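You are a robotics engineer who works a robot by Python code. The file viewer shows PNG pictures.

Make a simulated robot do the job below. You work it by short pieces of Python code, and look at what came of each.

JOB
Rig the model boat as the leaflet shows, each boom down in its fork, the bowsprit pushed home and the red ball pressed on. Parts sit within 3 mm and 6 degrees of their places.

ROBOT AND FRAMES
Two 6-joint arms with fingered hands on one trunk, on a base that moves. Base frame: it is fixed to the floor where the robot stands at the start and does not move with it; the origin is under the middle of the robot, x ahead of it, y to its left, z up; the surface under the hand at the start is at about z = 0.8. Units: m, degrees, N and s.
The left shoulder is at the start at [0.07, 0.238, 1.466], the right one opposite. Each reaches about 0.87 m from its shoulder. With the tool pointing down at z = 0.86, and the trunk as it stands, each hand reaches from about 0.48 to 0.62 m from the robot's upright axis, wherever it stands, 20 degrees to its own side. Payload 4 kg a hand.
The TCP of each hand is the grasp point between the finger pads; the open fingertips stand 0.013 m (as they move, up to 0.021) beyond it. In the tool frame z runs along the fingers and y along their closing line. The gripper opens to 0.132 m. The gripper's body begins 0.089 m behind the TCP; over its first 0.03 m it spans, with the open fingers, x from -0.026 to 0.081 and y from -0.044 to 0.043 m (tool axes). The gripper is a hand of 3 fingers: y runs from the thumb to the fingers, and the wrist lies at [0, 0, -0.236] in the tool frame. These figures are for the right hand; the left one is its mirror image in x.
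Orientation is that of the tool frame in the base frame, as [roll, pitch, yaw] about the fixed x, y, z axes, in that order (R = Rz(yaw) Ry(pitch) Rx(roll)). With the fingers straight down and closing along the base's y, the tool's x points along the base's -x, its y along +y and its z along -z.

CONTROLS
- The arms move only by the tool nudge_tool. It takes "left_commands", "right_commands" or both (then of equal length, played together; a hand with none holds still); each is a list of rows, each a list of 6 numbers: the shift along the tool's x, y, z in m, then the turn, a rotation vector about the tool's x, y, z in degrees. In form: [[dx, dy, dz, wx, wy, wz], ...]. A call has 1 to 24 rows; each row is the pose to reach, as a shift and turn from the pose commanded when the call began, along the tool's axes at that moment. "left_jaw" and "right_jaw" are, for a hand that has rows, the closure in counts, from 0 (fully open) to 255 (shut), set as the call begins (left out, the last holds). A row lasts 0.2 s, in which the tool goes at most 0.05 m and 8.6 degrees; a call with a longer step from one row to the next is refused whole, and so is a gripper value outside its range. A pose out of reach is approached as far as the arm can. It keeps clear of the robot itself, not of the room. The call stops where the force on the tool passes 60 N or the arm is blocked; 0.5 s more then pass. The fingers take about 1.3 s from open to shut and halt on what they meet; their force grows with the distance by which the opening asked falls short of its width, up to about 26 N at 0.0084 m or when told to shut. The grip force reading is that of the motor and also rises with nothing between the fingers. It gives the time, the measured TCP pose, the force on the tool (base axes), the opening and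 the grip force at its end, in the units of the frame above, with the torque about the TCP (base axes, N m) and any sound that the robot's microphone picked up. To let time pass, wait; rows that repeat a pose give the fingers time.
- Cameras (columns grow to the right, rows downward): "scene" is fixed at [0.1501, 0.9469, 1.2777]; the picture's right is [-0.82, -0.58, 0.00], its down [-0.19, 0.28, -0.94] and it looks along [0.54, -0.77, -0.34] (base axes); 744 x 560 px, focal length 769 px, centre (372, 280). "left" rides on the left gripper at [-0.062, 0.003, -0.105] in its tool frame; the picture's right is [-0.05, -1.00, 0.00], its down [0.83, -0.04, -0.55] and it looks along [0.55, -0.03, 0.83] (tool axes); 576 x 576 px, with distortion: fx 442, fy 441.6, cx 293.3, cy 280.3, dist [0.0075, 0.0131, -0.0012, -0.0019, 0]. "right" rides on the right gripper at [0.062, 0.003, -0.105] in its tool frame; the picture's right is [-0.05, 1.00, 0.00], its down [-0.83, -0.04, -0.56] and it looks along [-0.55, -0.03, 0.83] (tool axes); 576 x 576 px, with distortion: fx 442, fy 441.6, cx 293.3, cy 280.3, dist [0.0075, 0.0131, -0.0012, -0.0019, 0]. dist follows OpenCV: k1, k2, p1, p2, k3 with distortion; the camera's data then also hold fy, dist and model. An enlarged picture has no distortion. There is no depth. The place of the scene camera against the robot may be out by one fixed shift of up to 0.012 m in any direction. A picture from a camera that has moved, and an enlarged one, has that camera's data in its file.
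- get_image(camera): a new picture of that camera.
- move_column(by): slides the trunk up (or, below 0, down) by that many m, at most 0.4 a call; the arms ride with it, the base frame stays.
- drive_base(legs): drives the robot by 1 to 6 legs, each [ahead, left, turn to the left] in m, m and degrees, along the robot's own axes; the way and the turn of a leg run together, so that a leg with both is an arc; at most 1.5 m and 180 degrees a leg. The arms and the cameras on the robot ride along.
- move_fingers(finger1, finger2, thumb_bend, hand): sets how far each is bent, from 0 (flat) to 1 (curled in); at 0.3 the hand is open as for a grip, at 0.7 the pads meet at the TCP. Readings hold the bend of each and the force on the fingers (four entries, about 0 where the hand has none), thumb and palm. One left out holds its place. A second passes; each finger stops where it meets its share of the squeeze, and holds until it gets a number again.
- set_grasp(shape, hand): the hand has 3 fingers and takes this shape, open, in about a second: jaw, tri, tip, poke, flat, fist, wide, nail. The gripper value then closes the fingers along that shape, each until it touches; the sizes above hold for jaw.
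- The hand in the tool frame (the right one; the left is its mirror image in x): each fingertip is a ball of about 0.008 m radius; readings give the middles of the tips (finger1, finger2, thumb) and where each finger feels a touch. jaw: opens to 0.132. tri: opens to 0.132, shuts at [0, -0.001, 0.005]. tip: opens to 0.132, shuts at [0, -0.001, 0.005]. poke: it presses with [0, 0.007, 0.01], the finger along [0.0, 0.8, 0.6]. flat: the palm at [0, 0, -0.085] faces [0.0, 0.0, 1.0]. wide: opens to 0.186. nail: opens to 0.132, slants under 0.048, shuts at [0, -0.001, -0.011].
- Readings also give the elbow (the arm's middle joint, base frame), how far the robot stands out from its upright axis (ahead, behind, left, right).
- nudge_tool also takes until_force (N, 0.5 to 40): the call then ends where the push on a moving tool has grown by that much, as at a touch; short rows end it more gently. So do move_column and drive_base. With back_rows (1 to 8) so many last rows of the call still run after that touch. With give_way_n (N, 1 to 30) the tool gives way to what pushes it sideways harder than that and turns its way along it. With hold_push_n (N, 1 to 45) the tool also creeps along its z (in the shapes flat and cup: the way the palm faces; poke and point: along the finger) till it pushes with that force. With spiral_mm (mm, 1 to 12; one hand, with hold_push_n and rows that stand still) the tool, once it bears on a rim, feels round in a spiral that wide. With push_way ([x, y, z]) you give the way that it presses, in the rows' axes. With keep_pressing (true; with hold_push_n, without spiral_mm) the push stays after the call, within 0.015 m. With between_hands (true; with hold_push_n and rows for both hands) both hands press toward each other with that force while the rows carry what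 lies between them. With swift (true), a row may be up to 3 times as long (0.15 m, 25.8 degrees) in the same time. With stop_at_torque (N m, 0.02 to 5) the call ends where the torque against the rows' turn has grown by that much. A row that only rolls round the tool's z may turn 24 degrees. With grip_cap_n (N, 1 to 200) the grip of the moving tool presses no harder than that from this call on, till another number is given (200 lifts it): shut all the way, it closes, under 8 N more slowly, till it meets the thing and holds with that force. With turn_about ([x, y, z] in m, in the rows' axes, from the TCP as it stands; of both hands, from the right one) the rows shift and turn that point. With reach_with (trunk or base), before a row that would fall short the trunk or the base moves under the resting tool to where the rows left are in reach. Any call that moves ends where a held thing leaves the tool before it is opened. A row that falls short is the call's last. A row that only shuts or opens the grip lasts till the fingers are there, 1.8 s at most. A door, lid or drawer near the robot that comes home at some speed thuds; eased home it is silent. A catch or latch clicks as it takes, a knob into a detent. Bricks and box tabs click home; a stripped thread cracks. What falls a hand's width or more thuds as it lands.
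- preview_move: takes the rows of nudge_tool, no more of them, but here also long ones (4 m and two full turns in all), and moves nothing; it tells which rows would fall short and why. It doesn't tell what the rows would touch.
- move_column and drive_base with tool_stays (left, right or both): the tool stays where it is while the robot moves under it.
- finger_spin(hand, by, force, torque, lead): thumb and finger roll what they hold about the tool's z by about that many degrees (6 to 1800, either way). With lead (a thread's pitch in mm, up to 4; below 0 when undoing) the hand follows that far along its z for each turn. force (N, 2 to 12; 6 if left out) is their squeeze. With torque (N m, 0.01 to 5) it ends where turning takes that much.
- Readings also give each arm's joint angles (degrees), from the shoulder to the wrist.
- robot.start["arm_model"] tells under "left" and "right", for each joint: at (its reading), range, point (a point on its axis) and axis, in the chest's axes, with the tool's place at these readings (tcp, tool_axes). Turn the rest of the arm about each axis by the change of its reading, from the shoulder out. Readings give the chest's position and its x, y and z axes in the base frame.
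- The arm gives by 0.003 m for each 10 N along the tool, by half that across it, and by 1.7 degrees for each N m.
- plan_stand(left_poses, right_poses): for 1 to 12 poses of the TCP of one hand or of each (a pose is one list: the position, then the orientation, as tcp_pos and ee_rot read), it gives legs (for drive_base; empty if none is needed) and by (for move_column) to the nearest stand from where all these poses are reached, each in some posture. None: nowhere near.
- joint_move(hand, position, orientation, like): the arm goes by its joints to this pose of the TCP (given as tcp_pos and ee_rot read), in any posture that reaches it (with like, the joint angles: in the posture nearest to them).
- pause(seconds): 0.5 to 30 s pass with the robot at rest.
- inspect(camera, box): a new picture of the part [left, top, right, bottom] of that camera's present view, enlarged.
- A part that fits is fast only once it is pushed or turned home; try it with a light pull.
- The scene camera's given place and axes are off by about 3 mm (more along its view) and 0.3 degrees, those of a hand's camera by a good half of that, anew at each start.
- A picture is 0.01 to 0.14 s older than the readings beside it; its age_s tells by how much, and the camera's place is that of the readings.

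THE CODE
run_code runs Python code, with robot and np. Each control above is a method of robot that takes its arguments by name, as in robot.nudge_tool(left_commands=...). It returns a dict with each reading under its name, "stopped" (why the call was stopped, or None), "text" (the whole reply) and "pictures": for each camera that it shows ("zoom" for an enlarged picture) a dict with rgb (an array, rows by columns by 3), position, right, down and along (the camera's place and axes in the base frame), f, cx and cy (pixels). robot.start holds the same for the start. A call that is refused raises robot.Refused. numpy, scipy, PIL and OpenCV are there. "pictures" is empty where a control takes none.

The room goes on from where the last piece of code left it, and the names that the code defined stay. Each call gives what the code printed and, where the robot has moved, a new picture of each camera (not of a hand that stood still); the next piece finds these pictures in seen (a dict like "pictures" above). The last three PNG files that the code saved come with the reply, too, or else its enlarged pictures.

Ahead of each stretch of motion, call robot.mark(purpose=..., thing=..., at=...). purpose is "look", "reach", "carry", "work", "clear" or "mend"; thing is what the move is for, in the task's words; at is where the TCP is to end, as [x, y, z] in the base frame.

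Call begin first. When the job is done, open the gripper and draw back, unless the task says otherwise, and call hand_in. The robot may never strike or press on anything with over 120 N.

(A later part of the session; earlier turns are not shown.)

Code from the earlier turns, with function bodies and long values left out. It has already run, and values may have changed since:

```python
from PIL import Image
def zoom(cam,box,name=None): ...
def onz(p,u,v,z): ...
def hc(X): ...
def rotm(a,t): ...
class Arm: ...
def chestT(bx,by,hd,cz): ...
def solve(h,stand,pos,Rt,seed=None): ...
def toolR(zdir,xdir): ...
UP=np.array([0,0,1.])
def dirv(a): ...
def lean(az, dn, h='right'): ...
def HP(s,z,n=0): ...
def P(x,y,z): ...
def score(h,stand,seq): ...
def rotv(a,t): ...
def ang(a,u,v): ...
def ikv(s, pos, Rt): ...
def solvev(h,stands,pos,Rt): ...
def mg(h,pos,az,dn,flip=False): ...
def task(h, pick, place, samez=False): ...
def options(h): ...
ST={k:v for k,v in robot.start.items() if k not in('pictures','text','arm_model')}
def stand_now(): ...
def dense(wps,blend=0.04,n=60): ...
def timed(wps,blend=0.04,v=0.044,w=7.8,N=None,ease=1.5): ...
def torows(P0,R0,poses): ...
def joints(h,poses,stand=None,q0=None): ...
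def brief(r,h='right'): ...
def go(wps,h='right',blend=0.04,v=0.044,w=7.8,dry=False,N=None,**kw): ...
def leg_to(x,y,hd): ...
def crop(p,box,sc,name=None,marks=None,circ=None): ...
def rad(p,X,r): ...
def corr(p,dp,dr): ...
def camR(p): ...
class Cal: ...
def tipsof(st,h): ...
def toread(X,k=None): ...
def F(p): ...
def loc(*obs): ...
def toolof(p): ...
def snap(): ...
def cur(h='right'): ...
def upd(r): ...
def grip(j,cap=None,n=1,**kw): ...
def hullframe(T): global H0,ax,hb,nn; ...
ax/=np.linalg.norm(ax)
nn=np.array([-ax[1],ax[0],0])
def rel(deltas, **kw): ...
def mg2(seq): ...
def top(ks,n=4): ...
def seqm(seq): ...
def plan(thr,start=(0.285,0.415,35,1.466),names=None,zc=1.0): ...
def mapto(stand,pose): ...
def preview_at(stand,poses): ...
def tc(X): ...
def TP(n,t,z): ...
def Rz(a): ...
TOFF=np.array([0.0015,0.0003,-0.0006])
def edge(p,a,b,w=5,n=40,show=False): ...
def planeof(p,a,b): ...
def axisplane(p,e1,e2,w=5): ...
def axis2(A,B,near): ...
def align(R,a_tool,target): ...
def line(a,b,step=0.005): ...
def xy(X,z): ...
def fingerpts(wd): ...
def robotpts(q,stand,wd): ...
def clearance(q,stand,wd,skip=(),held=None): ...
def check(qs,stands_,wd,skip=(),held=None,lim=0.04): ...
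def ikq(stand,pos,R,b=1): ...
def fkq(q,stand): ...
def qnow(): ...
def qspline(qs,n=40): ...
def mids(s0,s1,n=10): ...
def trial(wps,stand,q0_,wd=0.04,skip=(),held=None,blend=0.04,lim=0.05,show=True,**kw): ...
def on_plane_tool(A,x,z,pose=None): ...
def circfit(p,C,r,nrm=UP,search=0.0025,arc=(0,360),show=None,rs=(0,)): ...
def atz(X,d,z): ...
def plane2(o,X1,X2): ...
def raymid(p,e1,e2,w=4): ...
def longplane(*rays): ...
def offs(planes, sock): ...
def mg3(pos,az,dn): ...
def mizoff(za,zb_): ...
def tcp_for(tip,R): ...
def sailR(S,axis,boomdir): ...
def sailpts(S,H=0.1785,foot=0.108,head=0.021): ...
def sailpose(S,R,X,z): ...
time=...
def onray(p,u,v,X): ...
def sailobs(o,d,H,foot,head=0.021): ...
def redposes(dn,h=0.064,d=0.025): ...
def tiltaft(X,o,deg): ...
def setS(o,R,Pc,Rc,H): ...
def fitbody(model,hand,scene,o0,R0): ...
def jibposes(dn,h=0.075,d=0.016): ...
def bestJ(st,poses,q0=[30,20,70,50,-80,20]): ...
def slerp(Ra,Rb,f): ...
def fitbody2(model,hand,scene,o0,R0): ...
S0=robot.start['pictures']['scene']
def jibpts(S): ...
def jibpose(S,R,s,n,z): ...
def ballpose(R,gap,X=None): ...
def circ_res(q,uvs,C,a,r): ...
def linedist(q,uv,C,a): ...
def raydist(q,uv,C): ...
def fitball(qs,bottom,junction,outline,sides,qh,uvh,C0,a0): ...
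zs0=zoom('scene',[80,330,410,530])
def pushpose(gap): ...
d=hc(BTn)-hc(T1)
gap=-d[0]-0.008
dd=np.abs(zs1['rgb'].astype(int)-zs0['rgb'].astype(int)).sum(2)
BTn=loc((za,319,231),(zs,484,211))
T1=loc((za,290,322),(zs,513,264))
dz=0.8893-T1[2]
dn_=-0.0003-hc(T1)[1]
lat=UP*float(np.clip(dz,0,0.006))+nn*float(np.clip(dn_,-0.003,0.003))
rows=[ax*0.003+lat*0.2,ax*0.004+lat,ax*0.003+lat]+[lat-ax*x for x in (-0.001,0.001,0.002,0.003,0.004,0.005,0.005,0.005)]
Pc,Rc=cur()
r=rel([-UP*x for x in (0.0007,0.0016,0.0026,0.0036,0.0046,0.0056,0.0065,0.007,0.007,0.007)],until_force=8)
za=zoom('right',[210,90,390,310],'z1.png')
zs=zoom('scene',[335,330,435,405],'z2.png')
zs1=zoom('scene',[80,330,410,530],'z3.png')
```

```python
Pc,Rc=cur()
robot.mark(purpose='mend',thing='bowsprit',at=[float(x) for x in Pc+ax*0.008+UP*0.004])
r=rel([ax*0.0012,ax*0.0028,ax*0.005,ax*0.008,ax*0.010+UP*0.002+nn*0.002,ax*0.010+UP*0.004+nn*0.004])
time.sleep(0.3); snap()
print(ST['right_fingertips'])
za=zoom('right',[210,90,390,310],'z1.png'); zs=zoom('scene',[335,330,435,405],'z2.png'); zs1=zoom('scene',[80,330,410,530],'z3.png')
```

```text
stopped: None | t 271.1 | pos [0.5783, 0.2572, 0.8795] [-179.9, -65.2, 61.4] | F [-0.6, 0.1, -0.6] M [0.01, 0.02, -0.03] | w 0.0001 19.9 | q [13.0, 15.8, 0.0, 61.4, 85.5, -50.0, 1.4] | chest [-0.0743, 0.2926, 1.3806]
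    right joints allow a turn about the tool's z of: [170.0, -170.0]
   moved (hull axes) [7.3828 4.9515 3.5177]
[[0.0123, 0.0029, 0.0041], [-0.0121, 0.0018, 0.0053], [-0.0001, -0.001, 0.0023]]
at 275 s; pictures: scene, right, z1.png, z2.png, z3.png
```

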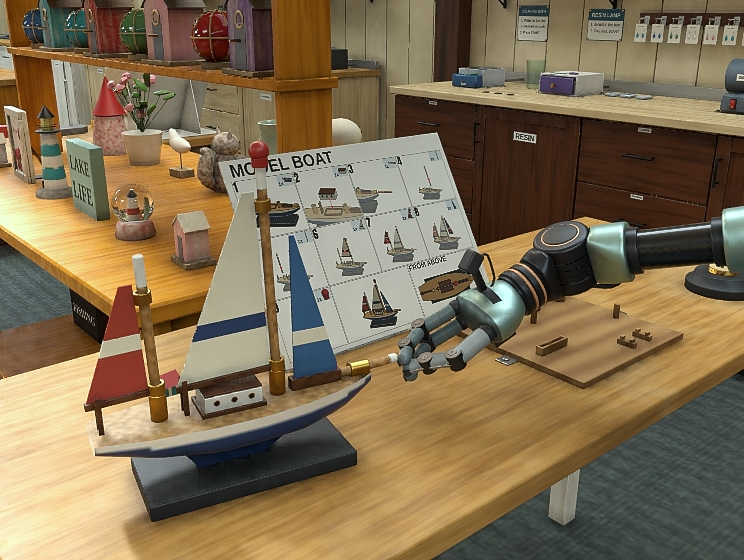

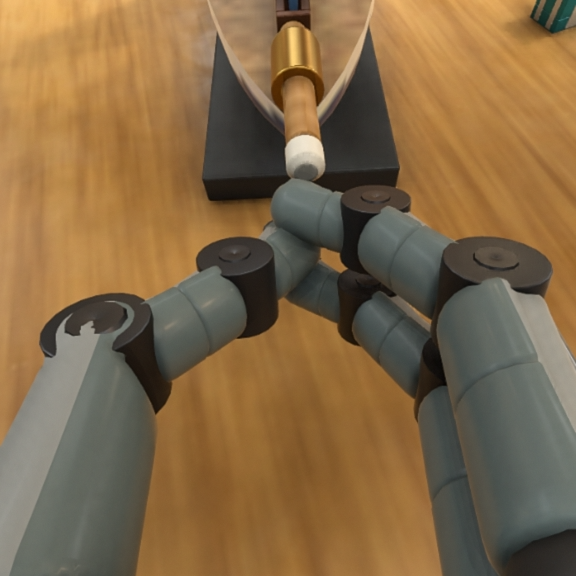

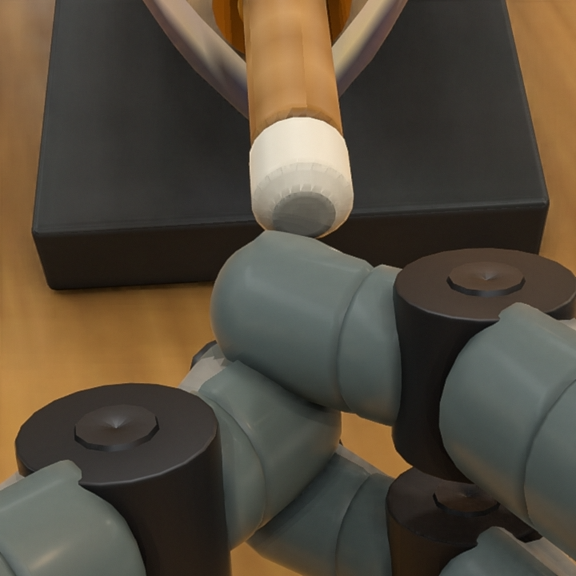

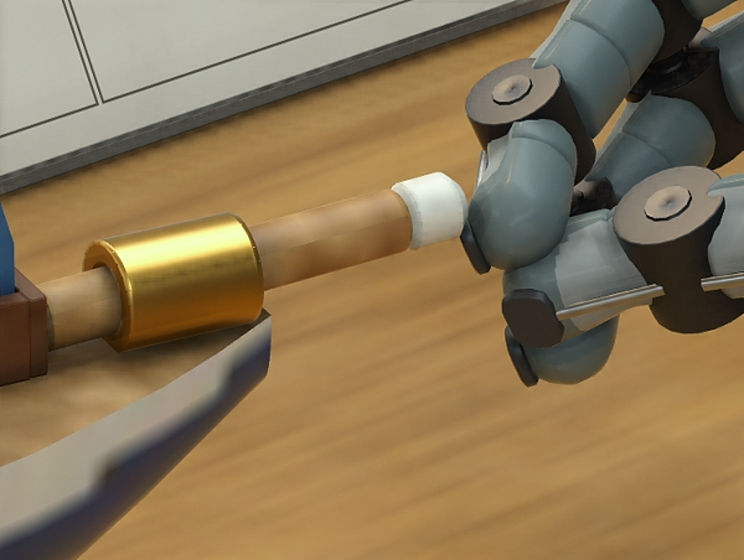

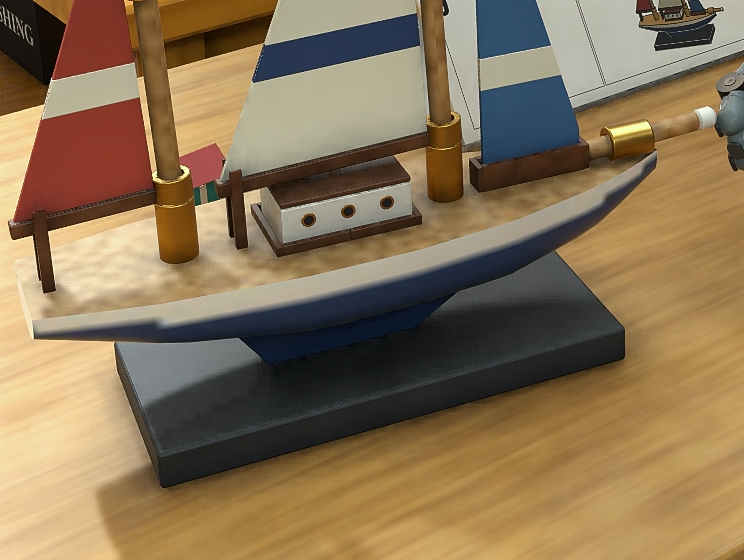

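```python
Pc,Rc=cur()
BTn=loc((za,304,213),(zs,456,206)); T1=loc((za,290,312),(zs,518,221)); print('tip',hc(BTn),'finger',hc(T1),hc(Pc+Rc@(np.array(ST['right_fingertips'][0])+TOFF)))
zb=zoom('right',[250,0,350,130],'z1.png'); zs2=zoom('scene',[335,340,410,395],'z2.png')
```

```text
tip [0.1814 0.0056 0.8916] finger [0.1912 0.0038 0.8878] [0.1901 0.0046 0.8889]
at 278 s; pictures: z1.png, z2.png
```

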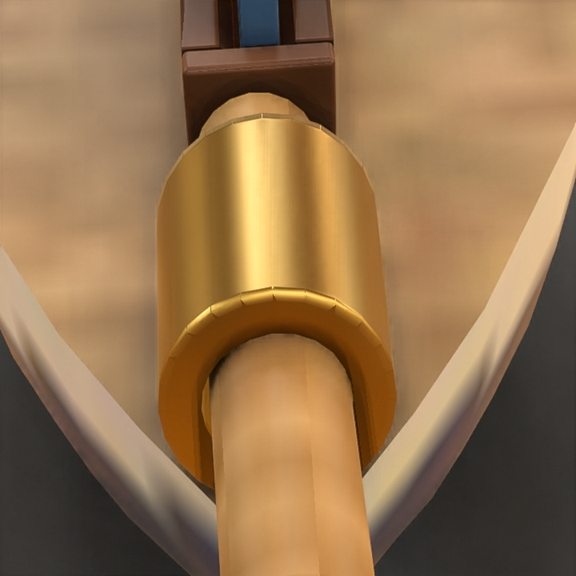

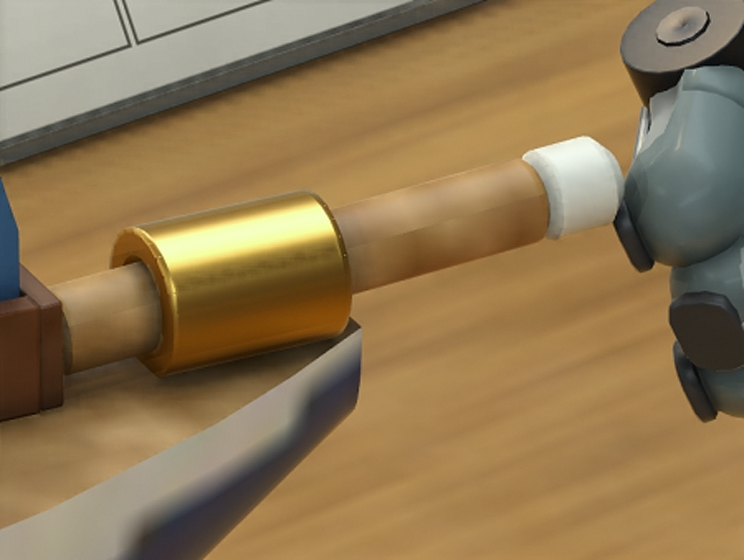

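```python
robot.mark(purpose='work',thing='bowsprit',at=[float(x) for x in Pc-ax*0.004+UP*0.002])
seq=[(1.5,2,0.7),(1.5,4.3,1.5),(-0.5,4.5,1.6),(-2,4.2,1.4),(-3,3.4,1.0),(-4,2.6,0.6),(-5,2.0,0.4),(-6,1.8,0.4),(-7,1.8,0.4),(-8,1.8,0.4),(-8,1.8,0.4),(-8,1.8,0.4)]
r=rel([(ax*a_+UP*u_+nn*n_)/1000 for a_,u_,n_ in seq],until_force=9)
print(r.get('heard'),r.get('right_mean force'),np.array(ST['right_ft_force'])@ax)
za=zoom('right',[210,0,390,310],'z1.png'); zs=zoom('scene',[335,340,410,395],'z2.png'); zs1=zoom('scene',[80,330,410,530],'z3.png')
```

```text
stopped: stopped in row 12 (right hand): the force on the tool changed by as much as was asked; the commanded pose now lies on the row's line, as far along as the tool got | t 281.7 | pos [0.578, 0.2609, 0.8825] [-180.0, -65.2, 61.4] | F [-1.8, -3.1, 1.0] M [0.01, -0.04, -0.02] | w 0.0001 19.5 | q [13.0, 15.6, 0.0, 61.9, 84.9, -49.9, 2.2] | chest [-0.077, 0.2916, 1.3793]
    right joints allow a turn about the tool's z of: [170.0, -170.0] / stopped in row 12 (right hand): the force on the tool changed by as much as was asked; the commanded pose now lies on the row's line, as far along as the tool got
   moved (hull axes) [-2.3738 -1.2369  3.1362]
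None [-5.23, -7.31, 3.03] 3.5838318550975115
at 285 s; pictures: scene, z1.png, z2.png, z3.png
```

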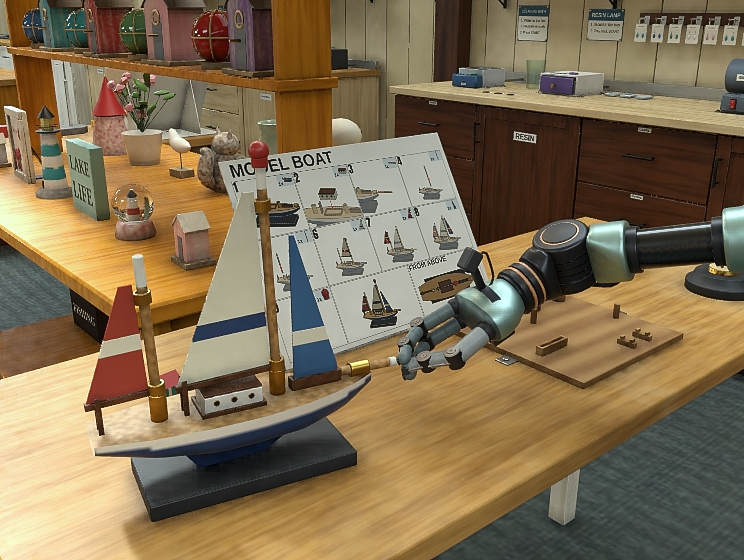

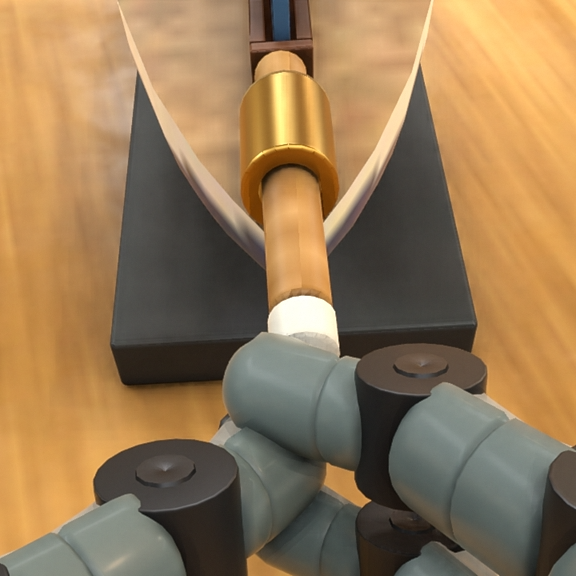

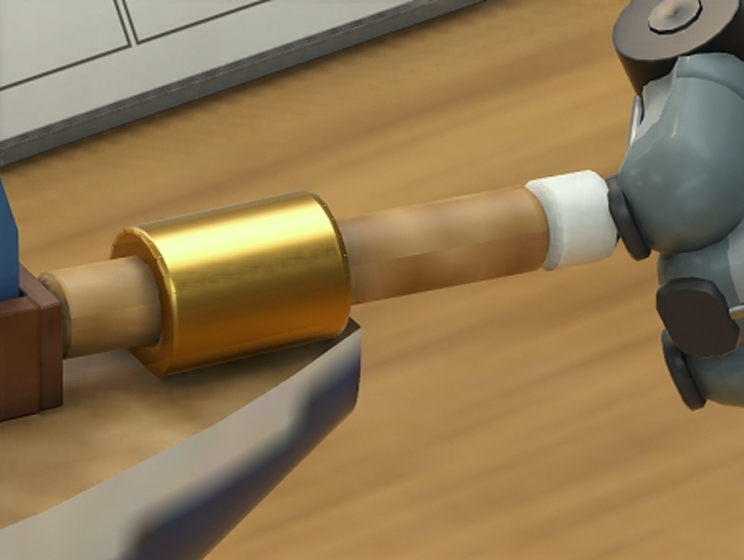

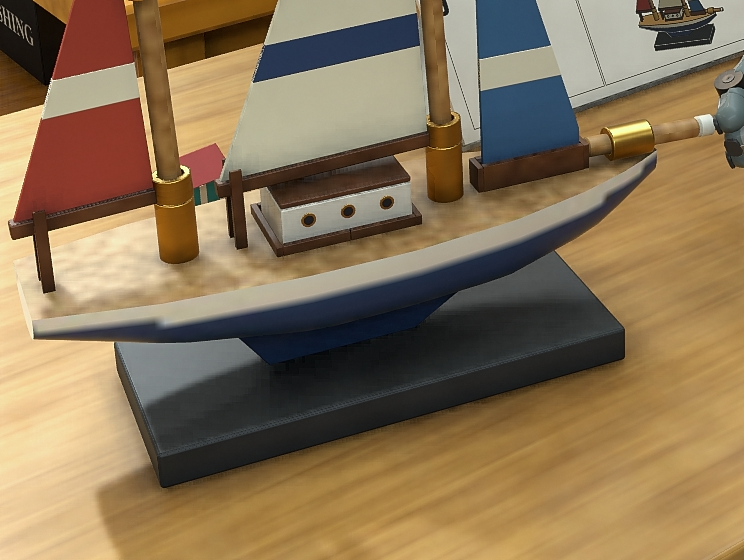

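```python
Pc,Rc=cur()
end=(Pc+ax*0.10+UP*0.13,lean(55,40))
robot.mark(purpose='clear',thing='bowsprit',at=[float(x) for x in end[0]])
r=rel([ax*0.002,ax*0.006,ax*0.014,ax*0.025+UP*0.002])
W=[(cur()[0]+ax*0.04+UP*0.035,Rc),end]
ps,J=trial([cur()]+W,stand_now(),qnow(),wd=0.132,blend=0.04,lim=0.06,v=0.035)
r=go(W,blend=0.04,v=0.035,right_jaw=0)
z1=zoom('scene',[70,130,420,530],'z1.png'); z2=zoom('scene',[80,340,300,450],'z2.png'); z3=zoom('scene',[260,330,410,410],'z3.png')
```

```text
stopped: None | t 287.2 | pos [0.5671, 0.2407, 0.8834] [179.9, -65.2, 61.5] | F [0.3, 0.3, 0.1] M [0.01, 0.0, 0.0] | w 0.0001 20.3 | q [9.7, 18.1, 0.0, 65.6, 87.1, -50.2, 2.9] | chest [-0.0765, 0.292, 1.3793]
    right joints allow a turn about the tool's z of: [170.0, -170.0]
   moved (hull axes) [21.4718  0.3046  1.2293]
6 rows; min margin 37.3 max j2 39.0 max dq [ 4.  5. 10.  9.  4. 16.]
[[  8.  19.  68.  87. -50.   4.  42.]
 [  4.  23.  76.  87. -50.  10.  46.]
 [ -0.  28.  87.  82. -50.  23.  51.]
 [ -2.  32.  97.  73. -51.  39.  47.]
 [ -3.  37. 104.  66. -55.  52.  40.]
 [ -3.  39. 107.  65. -57.  57.  37.]]
  clearance mm: {}
stopped: None | t 290.0 | pos [0.5282, 0.1715, 1.0119] [179.8, -49.7, 55.2] | F [-0.2, 0.4, -0.4] M [0.01, 0.0, 0.0] | w 0.1314 0.0 | q [-2.6, 39.7, 0.0, 106.7, 65.2, -56.5, 56.9] | chest [-0.0765, 0.2919, 1.3793]
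    right joints allow a turn about the tool's z of: [110.0, -230.0]
at 290 s; pictures: scene, right, z1.png, z2.png, z3.png
```

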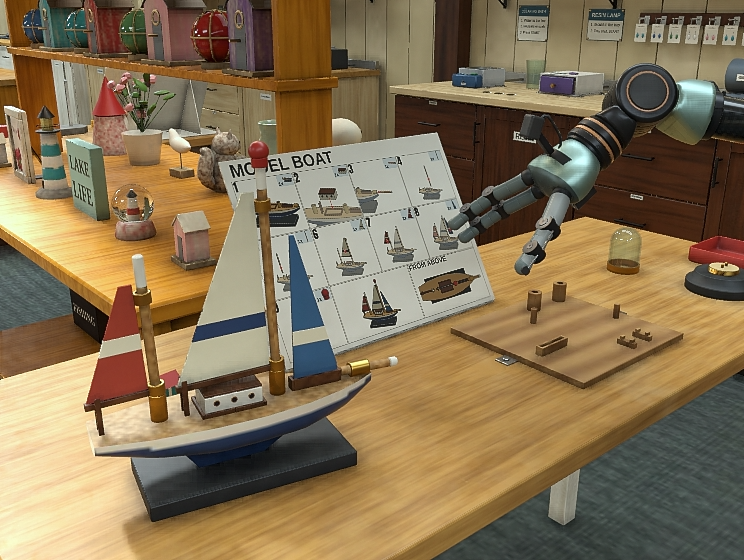

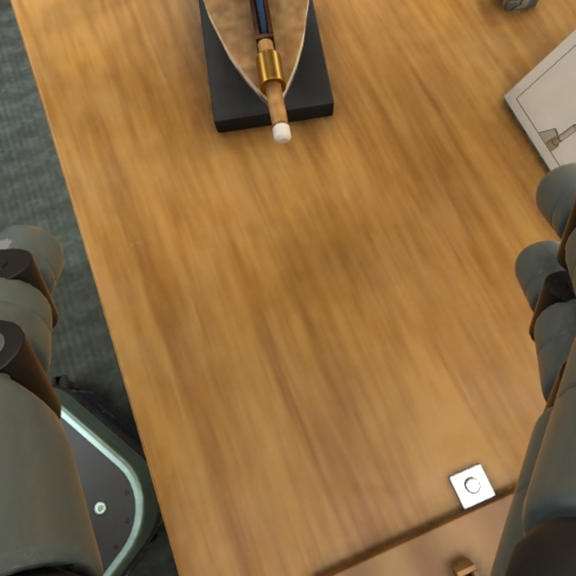

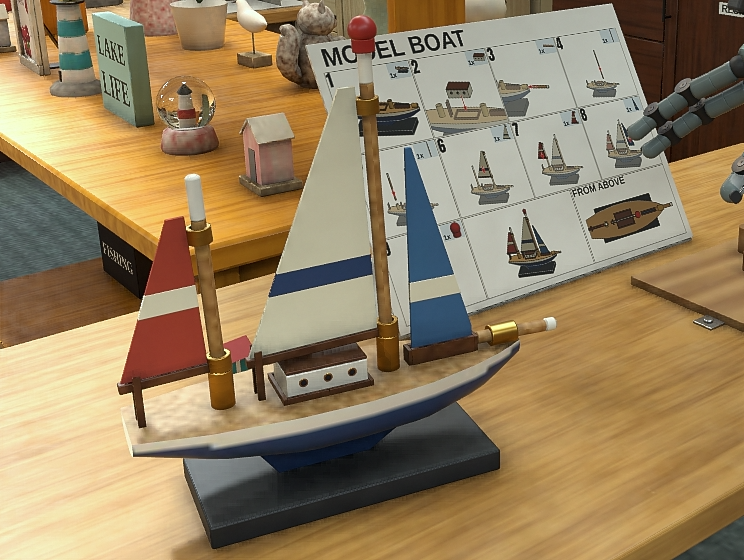

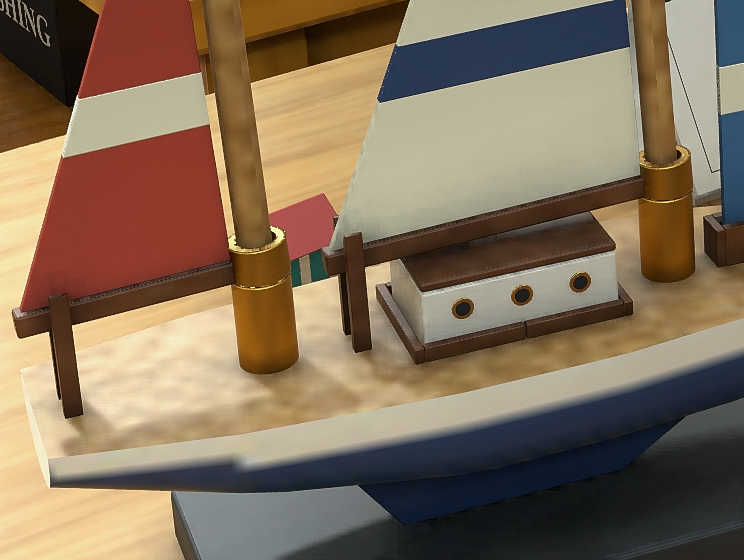

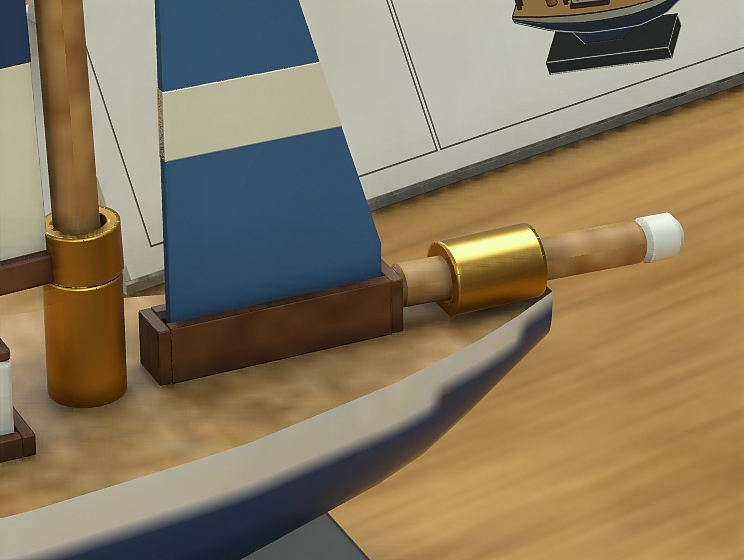

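```python
pe=robot.get_image(camera='scene')['pictures']['scene']
im=np.hstack([S0['rgb'],pe['rgb']]); Image.fromarray(im).save('z1.png')
z2=zoom('scene',[225,130,305,250],'z2.png'); z3=zoom('scene',[105,245,175,325],'z3.png')
q=F(pe)
for nme,a_,b_ in (('stand front corner',(632,362),(625,358)),('stand rear corner',(167,486),(162,487))):
    A_=onz(F(zs0),*a_,0.8006); B_=onz(F(zs1),*b_,0.8006); print(nme,((B_-A_)*1000).round(1))
```

```text
stand front corner [ 4.7 -0.8  0. ]
stand rear corner [1.2 1.7 0. ]
at 290 s; pictures: z1.png, z2.png, z3.png
```

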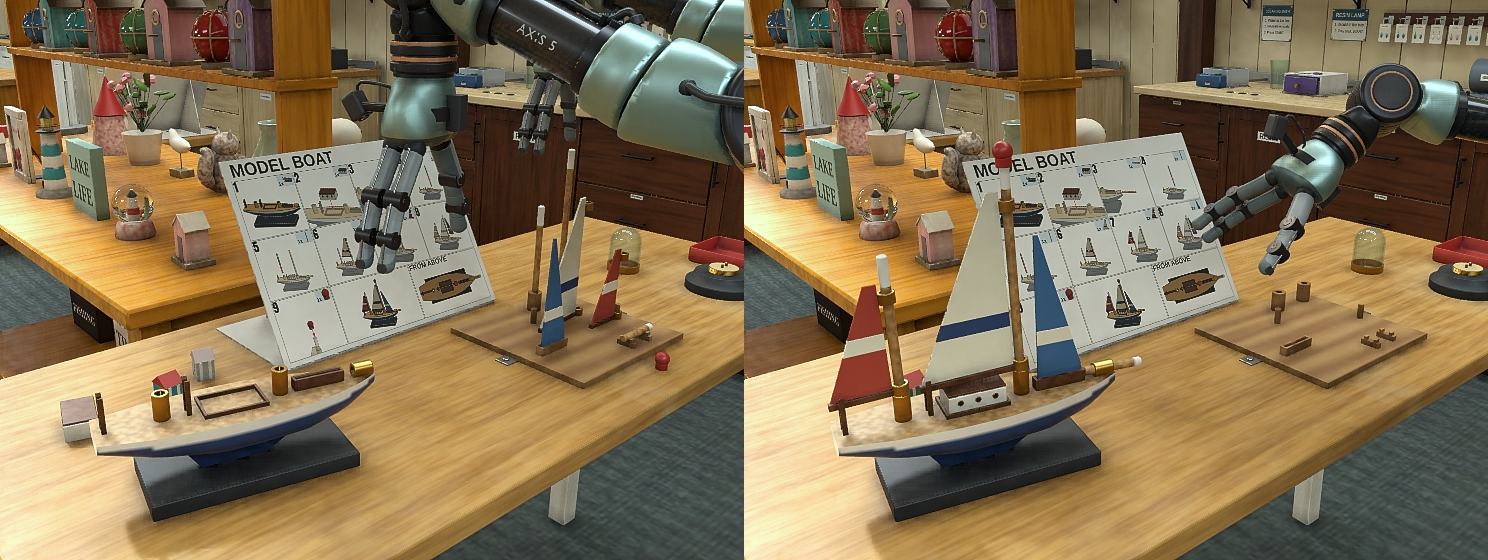

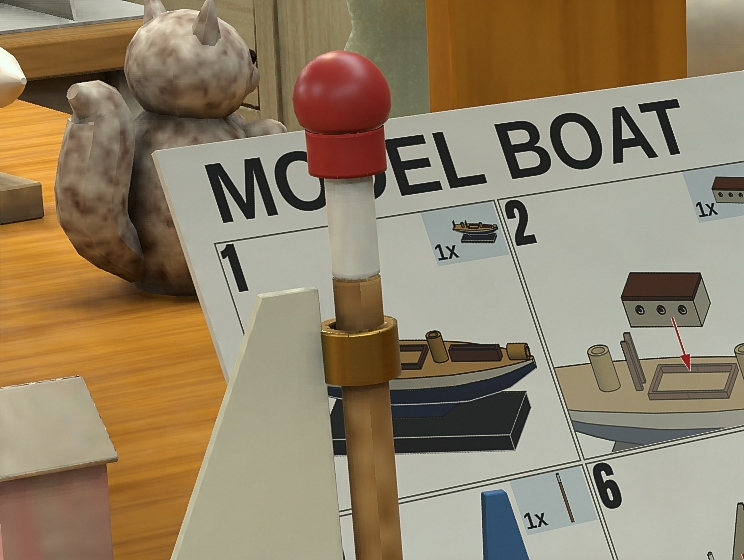

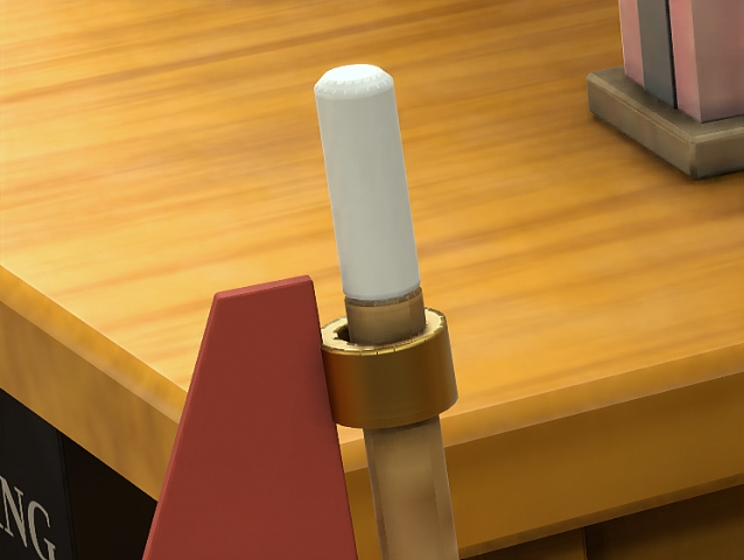

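Request:
hand_in()

```text
Handed in.
```

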